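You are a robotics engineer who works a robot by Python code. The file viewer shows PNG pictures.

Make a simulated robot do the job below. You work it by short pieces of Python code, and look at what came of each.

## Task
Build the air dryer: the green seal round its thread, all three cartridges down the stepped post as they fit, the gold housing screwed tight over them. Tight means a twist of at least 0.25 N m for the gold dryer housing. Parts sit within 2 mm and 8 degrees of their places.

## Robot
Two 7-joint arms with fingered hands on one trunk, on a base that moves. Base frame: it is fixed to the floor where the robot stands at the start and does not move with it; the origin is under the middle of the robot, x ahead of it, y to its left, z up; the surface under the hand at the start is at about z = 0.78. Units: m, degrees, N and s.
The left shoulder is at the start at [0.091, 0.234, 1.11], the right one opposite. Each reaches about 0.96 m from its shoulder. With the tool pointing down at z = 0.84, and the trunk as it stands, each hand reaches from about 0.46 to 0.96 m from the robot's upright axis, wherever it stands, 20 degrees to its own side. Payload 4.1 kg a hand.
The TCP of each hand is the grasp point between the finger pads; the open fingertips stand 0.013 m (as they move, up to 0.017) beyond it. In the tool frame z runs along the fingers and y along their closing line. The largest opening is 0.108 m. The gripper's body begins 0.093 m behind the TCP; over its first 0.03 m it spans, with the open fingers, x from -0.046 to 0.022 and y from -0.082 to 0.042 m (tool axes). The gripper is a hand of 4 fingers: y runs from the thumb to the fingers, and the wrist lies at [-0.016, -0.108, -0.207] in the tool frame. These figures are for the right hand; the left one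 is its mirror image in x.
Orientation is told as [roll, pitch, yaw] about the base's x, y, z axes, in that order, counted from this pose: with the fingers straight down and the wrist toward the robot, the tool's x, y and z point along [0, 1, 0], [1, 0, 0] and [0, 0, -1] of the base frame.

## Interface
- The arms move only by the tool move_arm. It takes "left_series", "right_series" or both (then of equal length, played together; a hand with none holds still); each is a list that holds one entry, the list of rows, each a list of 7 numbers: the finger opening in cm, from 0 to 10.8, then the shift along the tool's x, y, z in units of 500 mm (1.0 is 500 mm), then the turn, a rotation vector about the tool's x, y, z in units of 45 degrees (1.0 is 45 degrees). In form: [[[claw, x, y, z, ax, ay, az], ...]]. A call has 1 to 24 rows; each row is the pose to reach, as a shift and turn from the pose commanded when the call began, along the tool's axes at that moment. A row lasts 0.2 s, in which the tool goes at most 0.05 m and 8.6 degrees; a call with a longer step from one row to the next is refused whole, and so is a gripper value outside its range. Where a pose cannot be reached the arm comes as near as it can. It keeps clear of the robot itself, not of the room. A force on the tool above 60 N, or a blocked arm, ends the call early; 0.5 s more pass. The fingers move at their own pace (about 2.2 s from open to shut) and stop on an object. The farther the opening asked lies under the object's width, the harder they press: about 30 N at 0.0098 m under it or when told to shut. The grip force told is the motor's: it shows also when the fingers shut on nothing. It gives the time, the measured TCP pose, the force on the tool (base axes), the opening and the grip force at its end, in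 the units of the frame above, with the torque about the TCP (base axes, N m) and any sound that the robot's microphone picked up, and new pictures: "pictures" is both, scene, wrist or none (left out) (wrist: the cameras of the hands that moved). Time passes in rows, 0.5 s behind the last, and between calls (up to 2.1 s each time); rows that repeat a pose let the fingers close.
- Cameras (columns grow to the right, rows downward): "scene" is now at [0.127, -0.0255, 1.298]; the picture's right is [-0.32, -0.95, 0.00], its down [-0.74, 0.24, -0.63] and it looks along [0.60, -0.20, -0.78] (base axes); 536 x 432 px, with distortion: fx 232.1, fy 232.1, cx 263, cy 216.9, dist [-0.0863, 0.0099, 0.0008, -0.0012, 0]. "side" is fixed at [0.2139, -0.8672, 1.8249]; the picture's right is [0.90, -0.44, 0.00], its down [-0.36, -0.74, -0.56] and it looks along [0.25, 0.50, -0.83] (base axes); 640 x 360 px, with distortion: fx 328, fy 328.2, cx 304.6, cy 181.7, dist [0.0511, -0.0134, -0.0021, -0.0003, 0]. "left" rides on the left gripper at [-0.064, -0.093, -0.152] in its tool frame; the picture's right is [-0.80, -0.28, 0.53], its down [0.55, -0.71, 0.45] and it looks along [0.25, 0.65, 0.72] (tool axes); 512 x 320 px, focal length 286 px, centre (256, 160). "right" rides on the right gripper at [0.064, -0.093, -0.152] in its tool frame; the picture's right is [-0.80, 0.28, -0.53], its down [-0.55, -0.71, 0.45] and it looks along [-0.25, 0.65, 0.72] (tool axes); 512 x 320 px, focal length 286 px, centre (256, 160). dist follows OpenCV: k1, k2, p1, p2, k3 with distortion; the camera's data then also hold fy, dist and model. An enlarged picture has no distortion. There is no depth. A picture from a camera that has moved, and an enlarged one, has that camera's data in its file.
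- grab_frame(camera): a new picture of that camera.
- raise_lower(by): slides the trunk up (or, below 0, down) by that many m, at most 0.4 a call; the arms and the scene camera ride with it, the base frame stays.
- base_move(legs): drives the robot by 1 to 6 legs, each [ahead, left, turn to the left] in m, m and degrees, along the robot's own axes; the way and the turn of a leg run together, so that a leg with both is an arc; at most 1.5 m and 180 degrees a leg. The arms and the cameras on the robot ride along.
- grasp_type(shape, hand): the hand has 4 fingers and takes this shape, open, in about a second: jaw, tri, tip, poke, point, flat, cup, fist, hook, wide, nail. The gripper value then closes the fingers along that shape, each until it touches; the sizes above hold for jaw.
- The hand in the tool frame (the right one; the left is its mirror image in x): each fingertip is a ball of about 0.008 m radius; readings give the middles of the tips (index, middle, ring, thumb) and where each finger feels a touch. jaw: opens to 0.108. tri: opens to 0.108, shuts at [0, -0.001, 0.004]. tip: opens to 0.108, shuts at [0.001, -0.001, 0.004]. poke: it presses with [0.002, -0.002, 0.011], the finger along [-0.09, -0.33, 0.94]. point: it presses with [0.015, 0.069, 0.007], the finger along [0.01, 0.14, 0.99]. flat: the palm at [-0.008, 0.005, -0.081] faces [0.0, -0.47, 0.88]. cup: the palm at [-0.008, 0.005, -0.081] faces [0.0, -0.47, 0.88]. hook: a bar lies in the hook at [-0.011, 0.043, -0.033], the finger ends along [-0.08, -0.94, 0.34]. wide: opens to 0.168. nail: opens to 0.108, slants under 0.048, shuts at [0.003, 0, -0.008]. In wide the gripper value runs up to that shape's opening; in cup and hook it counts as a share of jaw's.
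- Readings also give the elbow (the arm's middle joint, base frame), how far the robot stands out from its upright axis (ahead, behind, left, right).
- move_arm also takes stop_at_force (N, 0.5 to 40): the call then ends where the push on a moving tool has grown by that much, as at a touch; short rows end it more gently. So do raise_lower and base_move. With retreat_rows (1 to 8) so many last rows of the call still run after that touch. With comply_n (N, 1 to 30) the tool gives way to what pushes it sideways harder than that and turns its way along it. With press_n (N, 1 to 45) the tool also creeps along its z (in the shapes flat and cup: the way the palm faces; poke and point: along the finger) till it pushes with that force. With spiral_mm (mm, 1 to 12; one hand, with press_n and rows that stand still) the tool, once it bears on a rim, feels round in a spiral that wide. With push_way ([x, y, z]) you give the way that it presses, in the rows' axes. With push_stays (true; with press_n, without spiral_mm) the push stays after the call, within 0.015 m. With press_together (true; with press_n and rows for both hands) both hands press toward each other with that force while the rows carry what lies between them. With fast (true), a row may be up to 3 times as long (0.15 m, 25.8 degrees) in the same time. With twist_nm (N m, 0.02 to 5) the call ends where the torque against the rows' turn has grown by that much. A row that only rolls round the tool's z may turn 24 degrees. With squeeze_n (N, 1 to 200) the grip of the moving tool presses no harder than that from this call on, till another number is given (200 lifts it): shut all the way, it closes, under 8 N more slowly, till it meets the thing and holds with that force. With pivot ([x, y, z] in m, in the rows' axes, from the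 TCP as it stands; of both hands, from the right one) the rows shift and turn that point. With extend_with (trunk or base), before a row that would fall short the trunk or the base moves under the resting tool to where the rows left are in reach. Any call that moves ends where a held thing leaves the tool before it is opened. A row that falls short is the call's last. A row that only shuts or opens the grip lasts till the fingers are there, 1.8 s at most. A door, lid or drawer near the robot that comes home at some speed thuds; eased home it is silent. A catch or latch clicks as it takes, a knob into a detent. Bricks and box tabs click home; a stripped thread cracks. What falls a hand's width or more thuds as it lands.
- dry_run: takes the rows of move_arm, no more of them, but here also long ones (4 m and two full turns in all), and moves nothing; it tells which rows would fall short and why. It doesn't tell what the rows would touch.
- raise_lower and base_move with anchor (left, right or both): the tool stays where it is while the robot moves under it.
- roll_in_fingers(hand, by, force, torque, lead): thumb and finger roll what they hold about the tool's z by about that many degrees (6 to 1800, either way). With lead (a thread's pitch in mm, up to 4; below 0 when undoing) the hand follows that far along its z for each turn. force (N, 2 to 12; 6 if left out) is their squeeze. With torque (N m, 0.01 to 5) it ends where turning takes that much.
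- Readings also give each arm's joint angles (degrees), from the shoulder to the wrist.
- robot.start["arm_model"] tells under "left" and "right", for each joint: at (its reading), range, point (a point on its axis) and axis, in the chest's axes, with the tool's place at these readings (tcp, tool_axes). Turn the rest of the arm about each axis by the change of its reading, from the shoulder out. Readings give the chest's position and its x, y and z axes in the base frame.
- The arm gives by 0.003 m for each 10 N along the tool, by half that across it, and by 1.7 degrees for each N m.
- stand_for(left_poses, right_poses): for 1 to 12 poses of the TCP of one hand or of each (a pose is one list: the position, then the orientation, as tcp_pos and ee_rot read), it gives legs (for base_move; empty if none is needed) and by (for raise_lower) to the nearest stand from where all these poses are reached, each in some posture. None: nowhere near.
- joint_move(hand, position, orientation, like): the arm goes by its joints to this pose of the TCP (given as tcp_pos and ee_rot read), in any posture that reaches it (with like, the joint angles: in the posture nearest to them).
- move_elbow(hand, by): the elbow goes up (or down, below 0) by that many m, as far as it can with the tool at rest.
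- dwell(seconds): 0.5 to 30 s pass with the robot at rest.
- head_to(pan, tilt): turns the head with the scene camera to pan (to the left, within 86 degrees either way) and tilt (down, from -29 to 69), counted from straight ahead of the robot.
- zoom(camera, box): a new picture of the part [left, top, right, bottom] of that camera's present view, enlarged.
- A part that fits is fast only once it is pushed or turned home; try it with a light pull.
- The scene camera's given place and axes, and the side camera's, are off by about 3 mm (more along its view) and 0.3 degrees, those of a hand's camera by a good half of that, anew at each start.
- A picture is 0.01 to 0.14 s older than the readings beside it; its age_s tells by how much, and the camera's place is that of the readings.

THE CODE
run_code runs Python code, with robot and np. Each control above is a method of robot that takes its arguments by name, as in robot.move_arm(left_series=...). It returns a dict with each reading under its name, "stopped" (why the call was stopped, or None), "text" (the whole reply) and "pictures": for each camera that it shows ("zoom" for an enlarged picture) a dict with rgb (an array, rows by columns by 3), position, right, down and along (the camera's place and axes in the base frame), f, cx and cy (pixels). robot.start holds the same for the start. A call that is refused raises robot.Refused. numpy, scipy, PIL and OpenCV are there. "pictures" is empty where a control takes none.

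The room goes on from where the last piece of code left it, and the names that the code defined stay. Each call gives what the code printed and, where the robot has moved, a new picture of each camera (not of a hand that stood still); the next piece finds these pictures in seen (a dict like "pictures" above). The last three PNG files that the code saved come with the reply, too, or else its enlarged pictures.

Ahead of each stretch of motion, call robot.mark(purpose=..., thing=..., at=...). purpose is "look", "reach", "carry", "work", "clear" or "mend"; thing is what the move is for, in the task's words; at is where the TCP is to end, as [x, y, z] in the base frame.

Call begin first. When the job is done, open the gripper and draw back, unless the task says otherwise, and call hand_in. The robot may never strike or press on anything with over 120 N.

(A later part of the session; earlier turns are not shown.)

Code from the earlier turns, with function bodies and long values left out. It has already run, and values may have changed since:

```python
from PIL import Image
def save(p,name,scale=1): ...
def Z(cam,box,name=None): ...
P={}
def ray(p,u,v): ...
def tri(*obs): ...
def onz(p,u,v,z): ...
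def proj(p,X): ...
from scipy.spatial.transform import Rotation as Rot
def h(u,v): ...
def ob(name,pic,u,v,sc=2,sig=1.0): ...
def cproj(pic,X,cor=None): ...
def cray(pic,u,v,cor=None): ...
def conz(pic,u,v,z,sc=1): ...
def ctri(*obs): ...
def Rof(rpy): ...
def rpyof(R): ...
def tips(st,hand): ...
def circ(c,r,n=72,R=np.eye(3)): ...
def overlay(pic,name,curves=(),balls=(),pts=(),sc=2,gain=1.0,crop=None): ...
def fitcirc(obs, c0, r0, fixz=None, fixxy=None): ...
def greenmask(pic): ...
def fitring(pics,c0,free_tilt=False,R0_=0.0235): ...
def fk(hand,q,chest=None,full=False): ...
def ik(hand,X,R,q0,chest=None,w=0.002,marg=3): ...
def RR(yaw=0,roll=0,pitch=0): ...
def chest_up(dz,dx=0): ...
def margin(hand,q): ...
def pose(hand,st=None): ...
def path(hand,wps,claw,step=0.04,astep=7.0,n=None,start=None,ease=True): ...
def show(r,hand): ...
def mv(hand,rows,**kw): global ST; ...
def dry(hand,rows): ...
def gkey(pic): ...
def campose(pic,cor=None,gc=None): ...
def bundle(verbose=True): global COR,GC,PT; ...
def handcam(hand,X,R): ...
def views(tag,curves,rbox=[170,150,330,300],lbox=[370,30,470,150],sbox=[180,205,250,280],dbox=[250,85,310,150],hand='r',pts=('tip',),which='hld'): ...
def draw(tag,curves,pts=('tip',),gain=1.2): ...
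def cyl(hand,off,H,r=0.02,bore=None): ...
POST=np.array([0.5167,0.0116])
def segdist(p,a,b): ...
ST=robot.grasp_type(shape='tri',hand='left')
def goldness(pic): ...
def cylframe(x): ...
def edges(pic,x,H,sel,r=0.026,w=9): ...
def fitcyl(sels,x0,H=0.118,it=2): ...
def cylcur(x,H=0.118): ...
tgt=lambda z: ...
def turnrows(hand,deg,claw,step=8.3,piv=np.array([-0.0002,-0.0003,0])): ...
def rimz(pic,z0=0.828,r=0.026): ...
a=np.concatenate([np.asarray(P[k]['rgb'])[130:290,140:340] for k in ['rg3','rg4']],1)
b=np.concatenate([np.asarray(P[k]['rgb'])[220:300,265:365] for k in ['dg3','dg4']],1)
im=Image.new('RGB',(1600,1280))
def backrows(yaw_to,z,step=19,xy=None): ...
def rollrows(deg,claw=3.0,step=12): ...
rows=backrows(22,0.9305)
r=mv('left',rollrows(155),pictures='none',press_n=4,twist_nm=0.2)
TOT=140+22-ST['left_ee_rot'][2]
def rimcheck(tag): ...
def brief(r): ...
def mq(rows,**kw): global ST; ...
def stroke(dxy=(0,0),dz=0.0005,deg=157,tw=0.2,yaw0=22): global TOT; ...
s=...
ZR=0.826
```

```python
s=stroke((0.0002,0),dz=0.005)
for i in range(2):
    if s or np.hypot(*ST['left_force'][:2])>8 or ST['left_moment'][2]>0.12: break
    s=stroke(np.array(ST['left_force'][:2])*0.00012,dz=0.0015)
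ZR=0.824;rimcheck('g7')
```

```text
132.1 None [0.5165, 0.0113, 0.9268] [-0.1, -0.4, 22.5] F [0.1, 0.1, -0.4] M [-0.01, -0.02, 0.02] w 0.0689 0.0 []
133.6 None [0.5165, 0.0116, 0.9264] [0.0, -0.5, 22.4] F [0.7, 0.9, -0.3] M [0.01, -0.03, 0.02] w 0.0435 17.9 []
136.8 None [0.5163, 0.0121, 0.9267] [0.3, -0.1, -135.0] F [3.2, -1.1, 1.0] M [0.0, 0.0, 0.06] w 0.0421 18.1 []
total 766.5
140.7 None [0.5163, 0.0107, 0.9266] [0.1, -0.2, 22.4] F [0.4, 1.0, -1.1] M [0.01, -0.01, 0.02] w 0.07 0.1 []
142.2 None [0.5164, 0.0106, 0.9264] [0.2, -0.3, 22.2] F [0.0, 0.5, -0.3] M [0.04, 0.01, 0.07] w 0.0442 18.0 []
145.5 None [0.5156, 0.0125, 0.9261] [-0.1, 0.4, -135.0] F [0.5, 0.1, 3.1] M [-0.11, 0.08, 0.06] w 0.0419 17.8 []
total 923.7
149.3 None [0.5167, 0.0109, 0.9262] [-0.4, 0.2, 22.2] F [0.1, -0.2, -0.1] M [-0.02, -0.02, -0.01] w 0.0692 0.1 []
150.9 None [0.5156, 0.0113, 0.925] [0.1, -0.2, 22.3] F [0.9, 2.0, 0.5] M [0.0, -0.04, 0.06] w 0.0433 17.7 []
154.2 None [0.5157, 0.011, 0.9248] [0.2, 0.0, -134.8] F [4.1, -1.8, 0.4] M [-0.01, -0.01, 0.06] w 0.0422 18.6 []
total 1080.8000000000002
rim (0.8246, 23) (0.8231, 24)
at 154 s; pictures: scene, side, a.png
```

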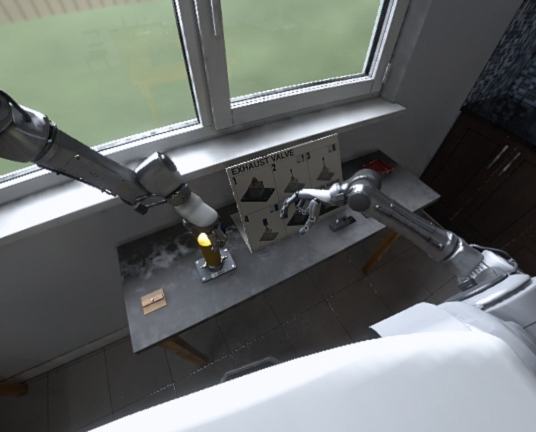

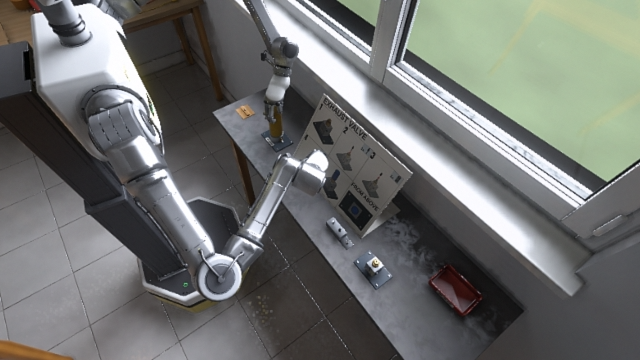

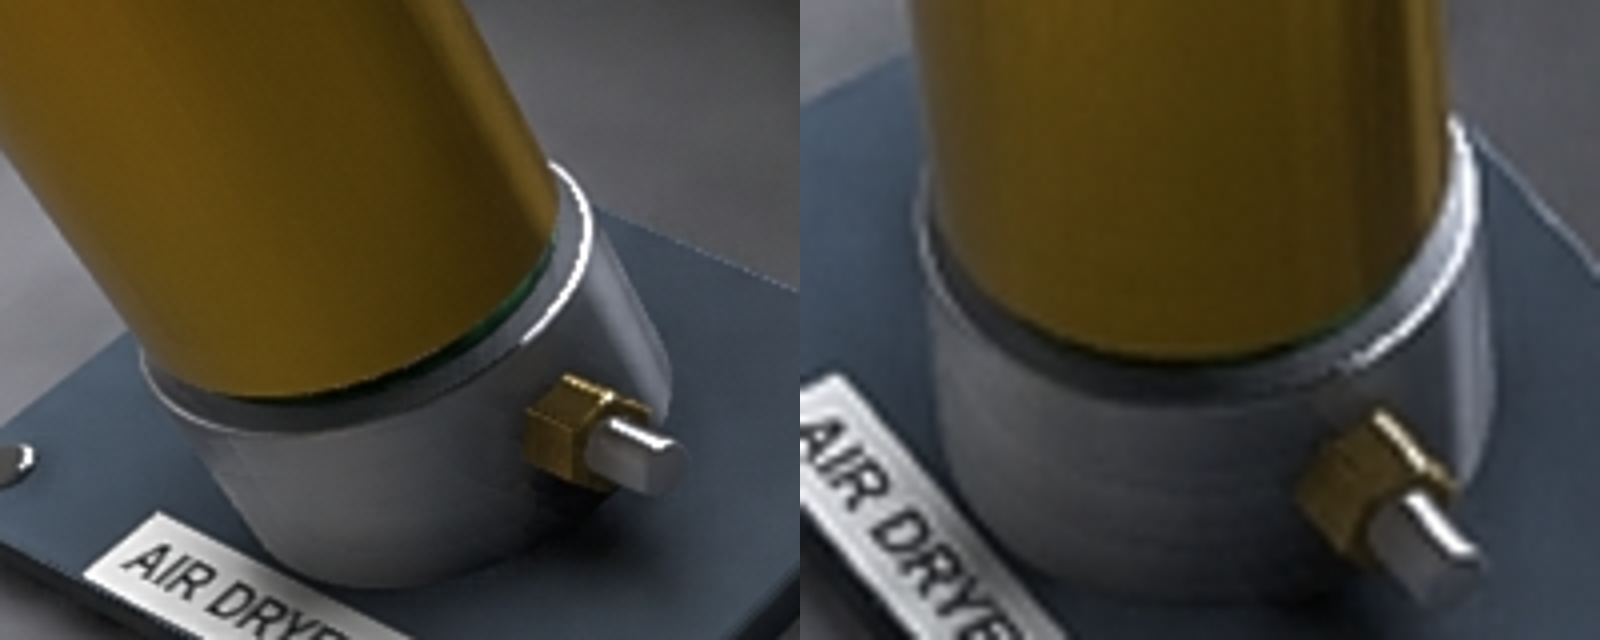

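```python
def rollrows(deg,claw=3.0,step=8):
    n=int(np.ceil(deg/step));return [[claw,0,0,0,0,0,deg*i/n/45] for i in range(1,n+1)]
s=None
for i in range(2):
    if s or np.hypot(*ST['left_force'][:2])>8 or ST['left_moment'][2]>0.12: break
    s=stroke(np.array(ST['left_force'][:2])*0.00015,dz=0.0015)
ZR=0.823;rimcheck('g8')
```

```text
158.3 None [0.5164, 0.0112, 0.9245] [0.0, 0.3, 22.1] F [0.5, 0.1, -0.5] M [0.0, 0.02, 0.01] w 0.0702 0.0 []
159.8 None [0.5169, 0.0114, 0.9244] [0.2, 0.1, 22.1] F [0.0, 0.5, -0.8] M [0.0, 0.01, 0.01] w 0.044 17.9 []
164.3 None [0.5157, 0.011, 0.9231] [-0.3, 0.2, -135.0] F [0.6, 1.4, 2.9] M [-0.05, 0.07, 0.06] w 0.0413 18.0 []
total 1237.9
168.2 None [0.5158, 0.011, 0.9235] [-0.3, 0.2, 22.3] F [0.2, -0.1, 0.4] M [-0.01, 0.01, -0.03] w 0.0704 0.1 []
169.7 None [0.5158, 0.0112, 0.9228] [0.0, 0.2, 22.1] F [0.4, 1.0, -0.1] M [0.03, 0.0, 0.04] w 0.0436 17.7 []
174.3 None [0.5162, 0.0116, 0.9226] [-0.2, 0.0, -135.1] F [0.5, -1.5, 2.6] M [-0.02, 0.06, 0.03] w 0.0416 18.1 []
total 1395.1000000000001
rim (0.8231, 23) (0.822, 24)
at 174 s; pictures: scene, side, a.png
```

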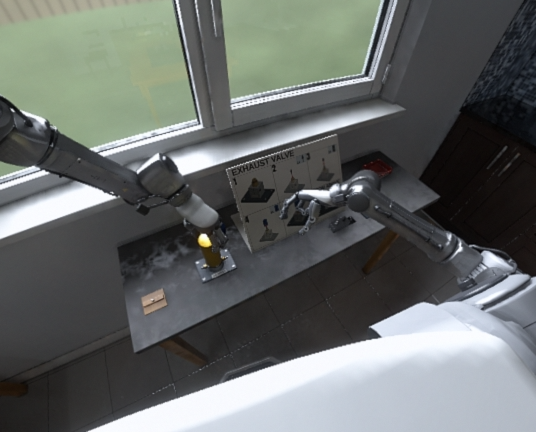

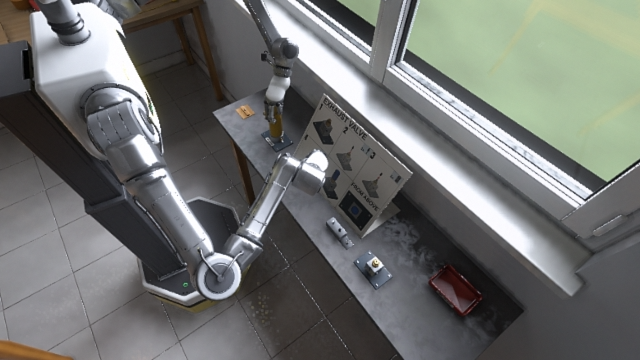

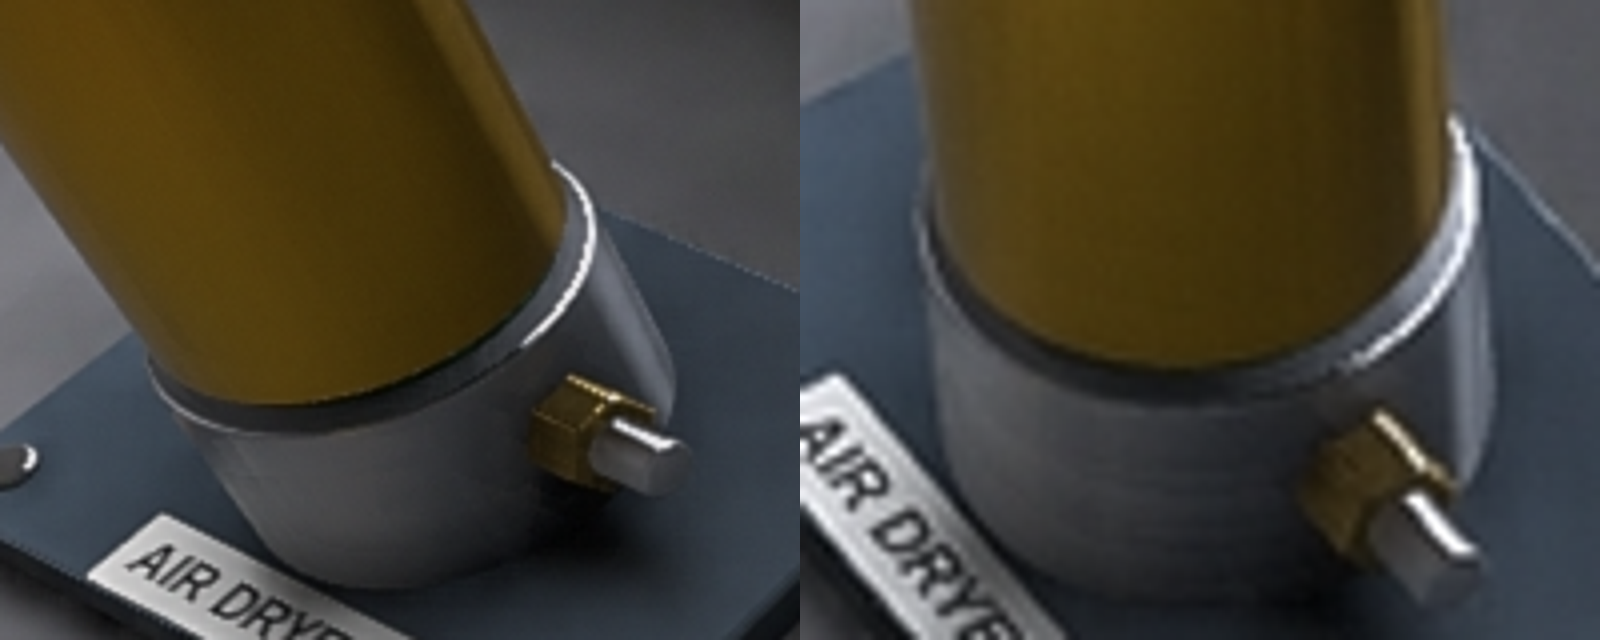

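```python
s=stroke(np.array(ST['left_force'][:2])*0.00015,dz=0.0015)
ZR=0.822;rimcheck('g9');print(ST['text'])
```

```text
178.2 None [0.5161, 0.0114, 0.9225] [-0.5, 0.0, 22.2] F [0.2, 0.6, 0.0] M [0.07, -0.01, 0.0] w 0.0697 0.1 []
179.7 None [0.5162, 0.0112, 0.9223] [-0.3, -0.1, 22.0] F [0.8, 1.2, 0.2] M [0.0, 0.0, 0.03] w 0.0436 17.6 []
181.6 stopped in row 7 (left hand): the torque grew by the amount asked; the commanded pose is now the measured one [0.5161, 0.0142, 0.921] [0.2, 0.0, -22.0] F [3.4, 4.8, 0.4] M [-0.02, -0.11, -0.19] w 0.0425 18.0 []
total 1439.1000000000001
rim (0.8229, 22) (0.822, 24)
time: 181.6
left_tcp_pos: [0.5161, 0.0142, 0.921]
left_ee_rot: [0.2, 0.0, -22.0]
left_force: [3.4, 4.8, 0.4]
left_moment: [-0.02, -0.11, -0.19]
left_width: 0.0425
left_finger_force: 18.0
left_shape: tri
left_fingertips: [[-0.012, 0.0287, 0.004], [0.0101, 0.0295, 0.0036], [0.027, -0.0059, -0.0706], [0.0034, -0.0312, 0.0031]]
left_touch: [[-0.0093, 0.0249, 0.0038], [0.0072, 0.024, 0.004], -, [0.0011, -0.026, 0.0032]]
left_joint angles: [82.1, 41.2, -111.6, 127.5, 20.7, -64.8, 108.4]
left_elbow: [0.4488, 0.3737, 1.2741]
right_tcp_pos: [0.5106, -0.2496, 0.9163]
right_ee_rot: [35.2, 0.0, 20.1]
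right_force: [0.3, -0.8, 0.1]
right_moment: [0.01, 0.01, 0.02]
right_width: 0.062
right_finger_force: 0.1
right_shape: tri
right_fingertips: [[0.009, 0.0375, 0.0055], [-0.01, 0.0377, 0.005], [-0.027, -0.0074, -0.0603], [-0.0039, -0.039, 0.0029]]
right_joint angles: [5.9, 54.7, -16.9, 122.5, 73.2, -54.5, 25.6]
right_elbow: [0.1347, -0.5456, 1.0559]
left joints allow a turn about the tool's z of: [280.0, -80.0]
trunk travel left (down, up): [-0.784, 0.156]
robot x, y, heading: [-0.004, 0.0005, 0.0]
stands out: [0.591, 0.289, 0.453, 0.631]
chest position: [0.0048, 0.0001, 1.2774]
chest axes: [[1.0, 0.0002, -0.004], [-0.0002, 1.0, 0.0006], [0.004, -0.0006, 1.0]]
head pan, tilt: [-18.4, 50.8]
stopped in row 7 (left hand): the torque grew by the amount asked; the commanded pose is now the measured one
at 182 s; pictures: scene, left, side, a.png
```

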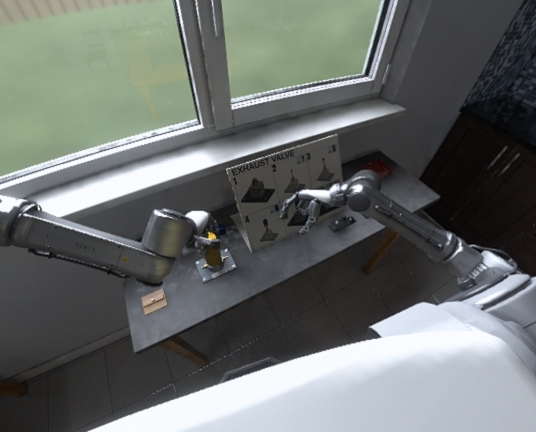

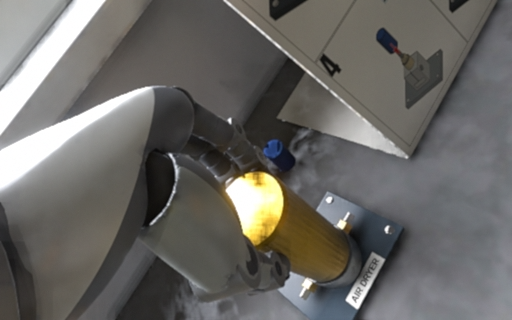

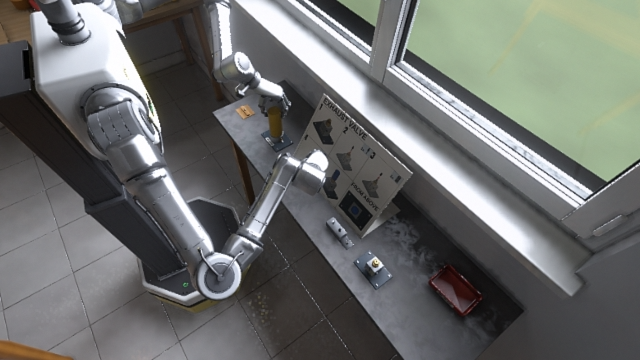

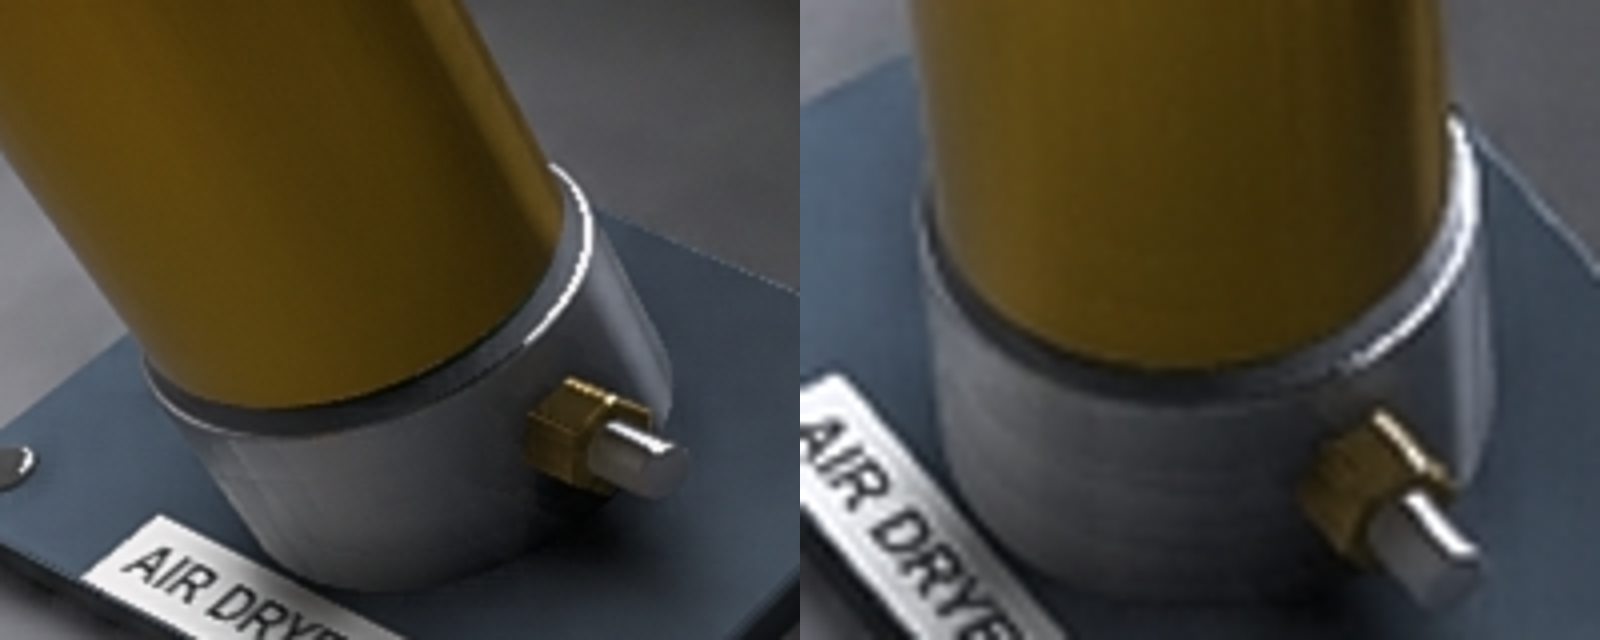

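```python
X,R=pose('left');sh=list(R.T@np.array([0.0004,0.0005,0])/0.5)
r=mq([[3.0,*[s*i/3 for s in sh],0,0,i*1.3/45] for i in (1,2,3)],pictures='none')
for k in range(8):
    m=ST['left_moment'][2]
    if m>=0.36: break
    d=3.0 if m<0.2 else 2.0
    r=mq([[3.0,0,0,0,0,0,d/2/45],[3.0,0,0,0,0,0,d/45]],pictures='none')
print(ST['text'])
```

```text
182.7 None [0.5161, 0.0144, 0.921] [0.1, -0.1, -25.4] F [3.8, 1.8, -0.1] M [0.04, -0.06, 0.27] w 0.0425 17.8 []
183.6 None [0.5169, 0.0129, 0.9212] [-0.1, -0.2, -27.2] F [2.7, 3.3, 0.7] M [0.02, -0.06, 0.32] w 0.0419 18.2 []
184.5 None [0.5171, 0.0131, 0.9212] [0.2, -0.3, -28.9] F [3.7, 3.6, 0.6] M [-0.03, -0.06, 0.41] w 0.0422 18.2 []
time: 184.5
left_tcp_pos: [0.5171, 0.0131, 0.9212]
left_ee_rot: [0.2, -0.3, -28.9]
left_force: [3.7, 3.6, 0.6]
left_moment: [-0.03, -0.06, 0.41]
left_width: 0.0422
left_finger_force: 18.2
left_shape: tri
left_fingertips: [[-0.0089, 0.0297, 0.0031], [0.0098, 0.0283, 0.0035], [0.027, -0.0059, -0.0706], [0.0034, -0.0312, 0.0031]]
left_touch: [[-0.0084, 0.0248, 0.0038], [0.0083, 0.0237, 0.0042], -, [0.0013, -0.025, 0.002]]
left_joint angles: [82.2, 42.7, -112.9, 126.4, 17.8, -58.3, 103.6]
left_elbow: [0.4465, 0.384, 1.281]
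right_tcp_pos: [0.5104, -0.2498, 0.9164]
right_ee_rot: [35.2, 0.0, 20.1]
right_force: [0.0, -0.3, -0.5]
right_moment: [0.0, 0.01, 0.04]
right_width: 0.062
right_finger_force: 0.1
right_shape: tri
right_fingertips: [[0.009, 0.0375, 0.0055], [-0.01, 0.0377, 0.005], [-0.027, -0.0074, -0.0603], [-0.0039, -0.039, 0.0029]]
right_joint angles: [5.7, 54.5, -17.1, 122.2, 73.1, -54.3, 25.2]
right_elbow: [0.1329, -0.5429, 1.0558]
left joints allow a turn about the tool's z of: [270.0, -90.0]
trunk travel left (down, up): [-0.784, 0.156]
robot x, y, heading: [-0.004, 0.0004, 0.0]
stands out: [0.59, 0.289, 0.463, 0.63]
chest position: [0.005, -0.0013, 1.2797]
chest axes: [[1.0, 0.0, -0.0039], [0.0, 1.0, 0.0006], [0.0039, -0.0006, 1.0]]
head pan, tilt: [-18.4, 50.8]
at 184 s; pictures: scene, left, side
```

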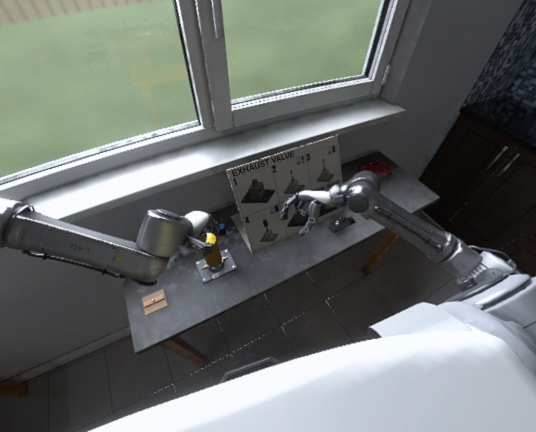

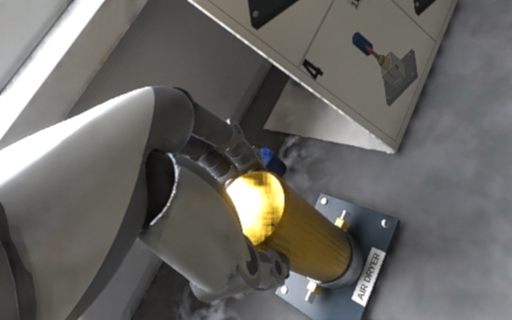

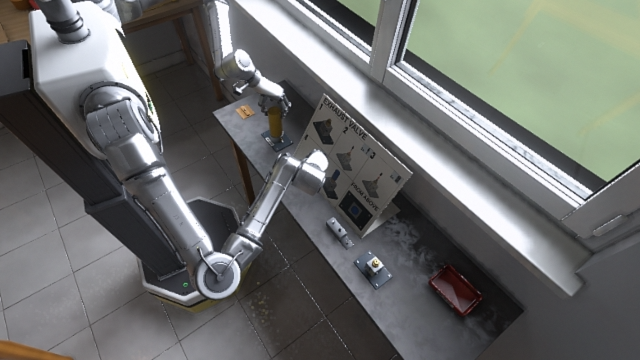

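```python
END=np.array([0.51,0.17,0.985])
robot.mark(purpose='clear',thing='gold housing',at=list(END))
X,R=pose('left')
rows=[[7.6,0,0,0,0,0,0]]+path('left',[(X+[0,0.001,0.035],R),(X+[-0.002,0.04,0.062],RR(-28,-4)),(END,RR(-25,-15))],7.6,step=0.035)
r=mv('left',rows,pictures='both')
P['rz']=Z('right',[0,30,190,215]);P['dz']=Z('side',[215,70,335,165]);P['lz']=Z('left',[320,40,512,230]);P['sz']=Z('scene',[175,215,250,288])
cur=cylcur(np.r_[POST,0.822,0,0,.026])
draw('z',[cur[0],cur[1]],pts=('b_fl','b_fr','b_nl','b_nr','blue','pin'))
```

```text
t 189.6 stopped None
  left tcp_pos [0.5115, 0.1684, 0.9853]
  left ee_rot [-15.2, 0.4, -25.8]
  left force [-0.7, 0.6, 0.0]
  left moment [-0.01, 0.02, 0.0]
  left width 0.0748
  left finger_force 0.0
  left fingertips [[-0.0101, 0.0456, 0.0037], [0.0088, 0.0462, 0.0041], [0.0261, -0.0075, -0.0594], [0.0052, -0.0457, 0.0039]]
  left joint angles [80.2, 76.2, -112.4, 133.4, 21.6, -28.4, 93.6]
  * left joints allow a turn about the tool's z of: [360.0, -100.0]
at 190 s; pictures: scene, left, side, a.png, b.png, c.png
```

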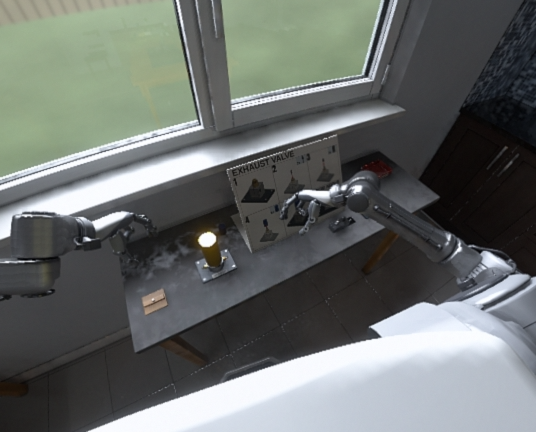

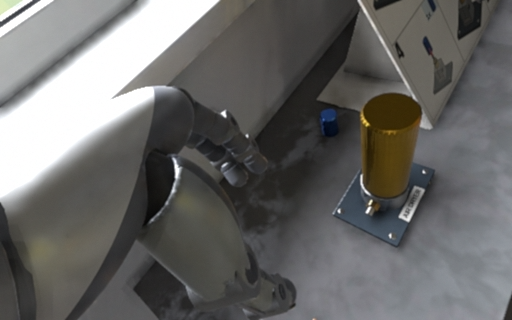

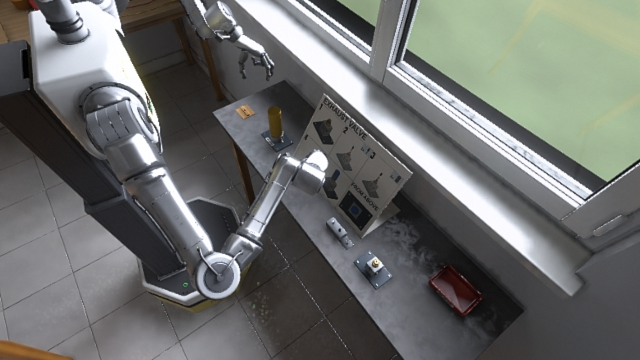

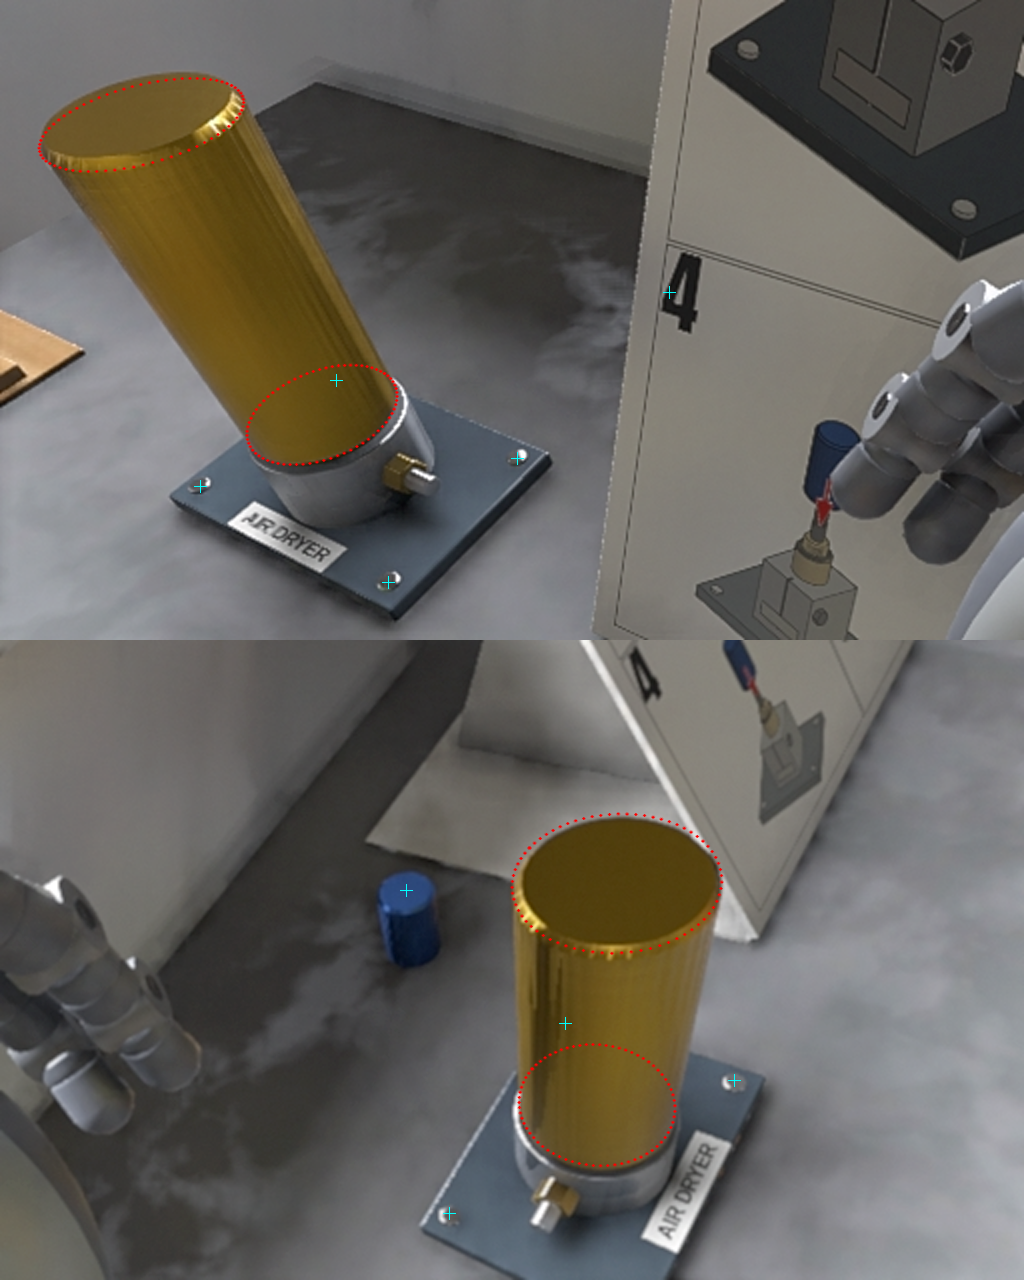

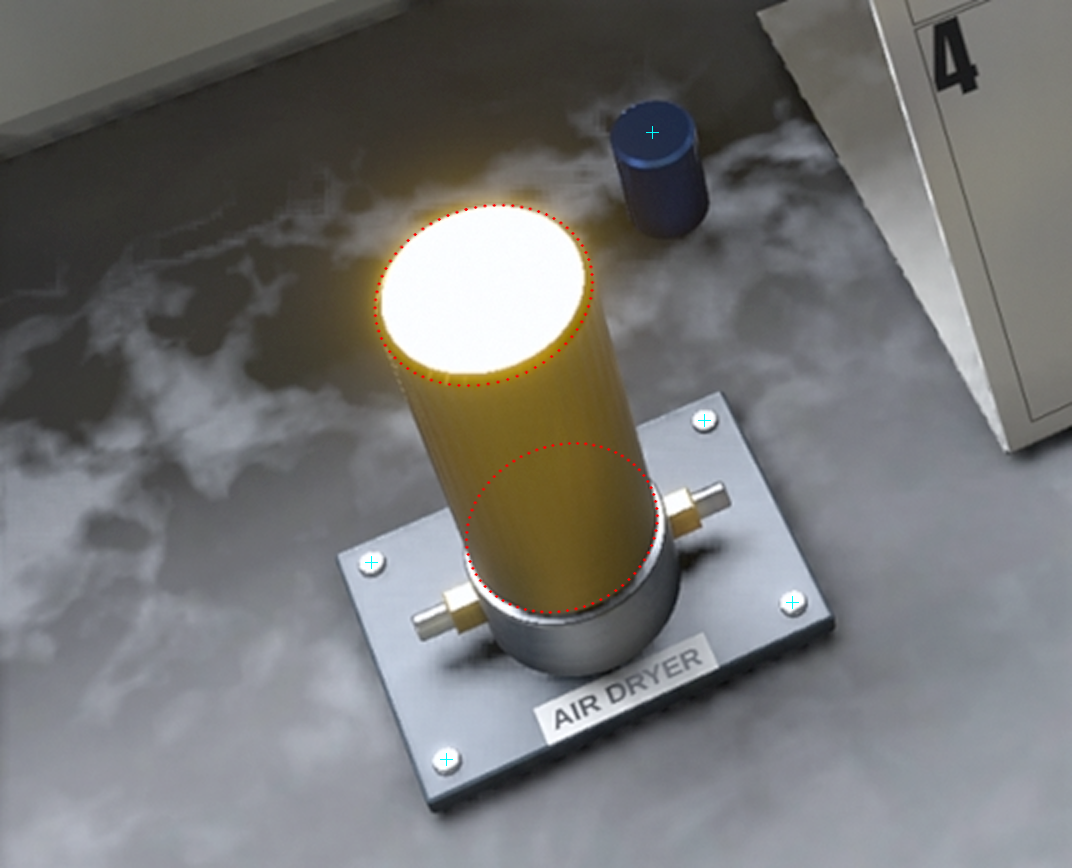

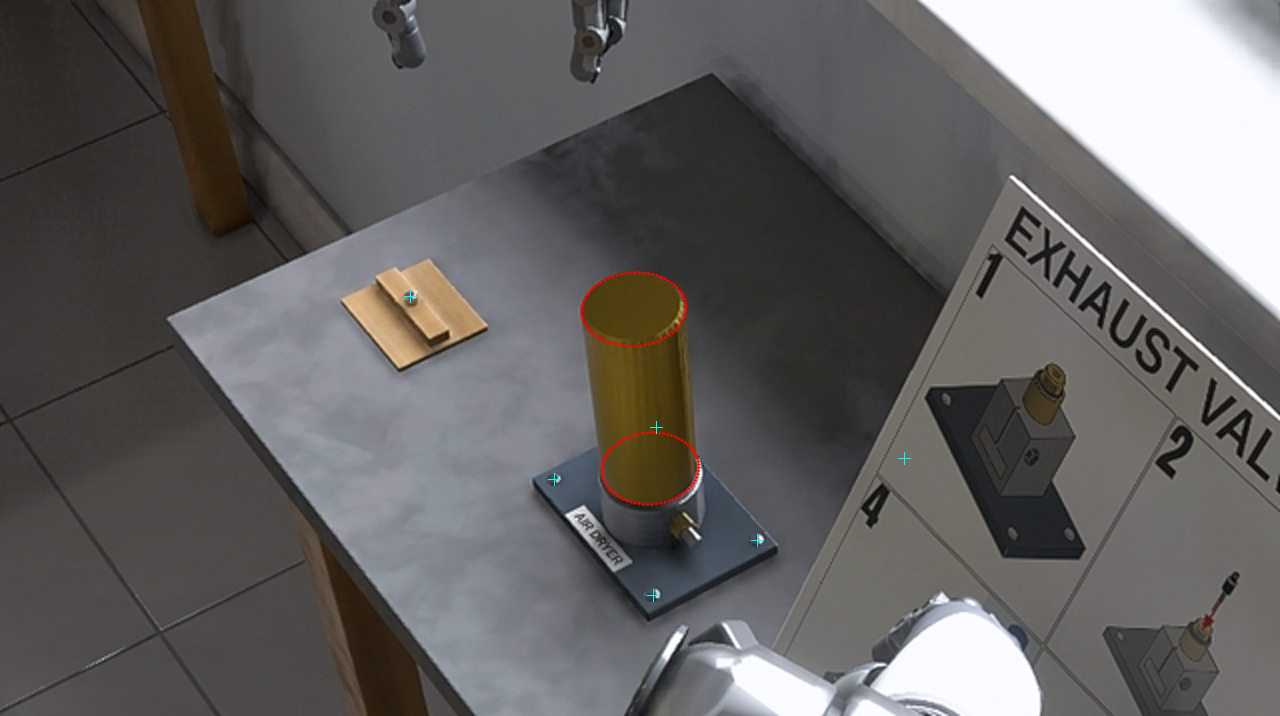

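Request:
hand_in()

```text
Handed in.
```

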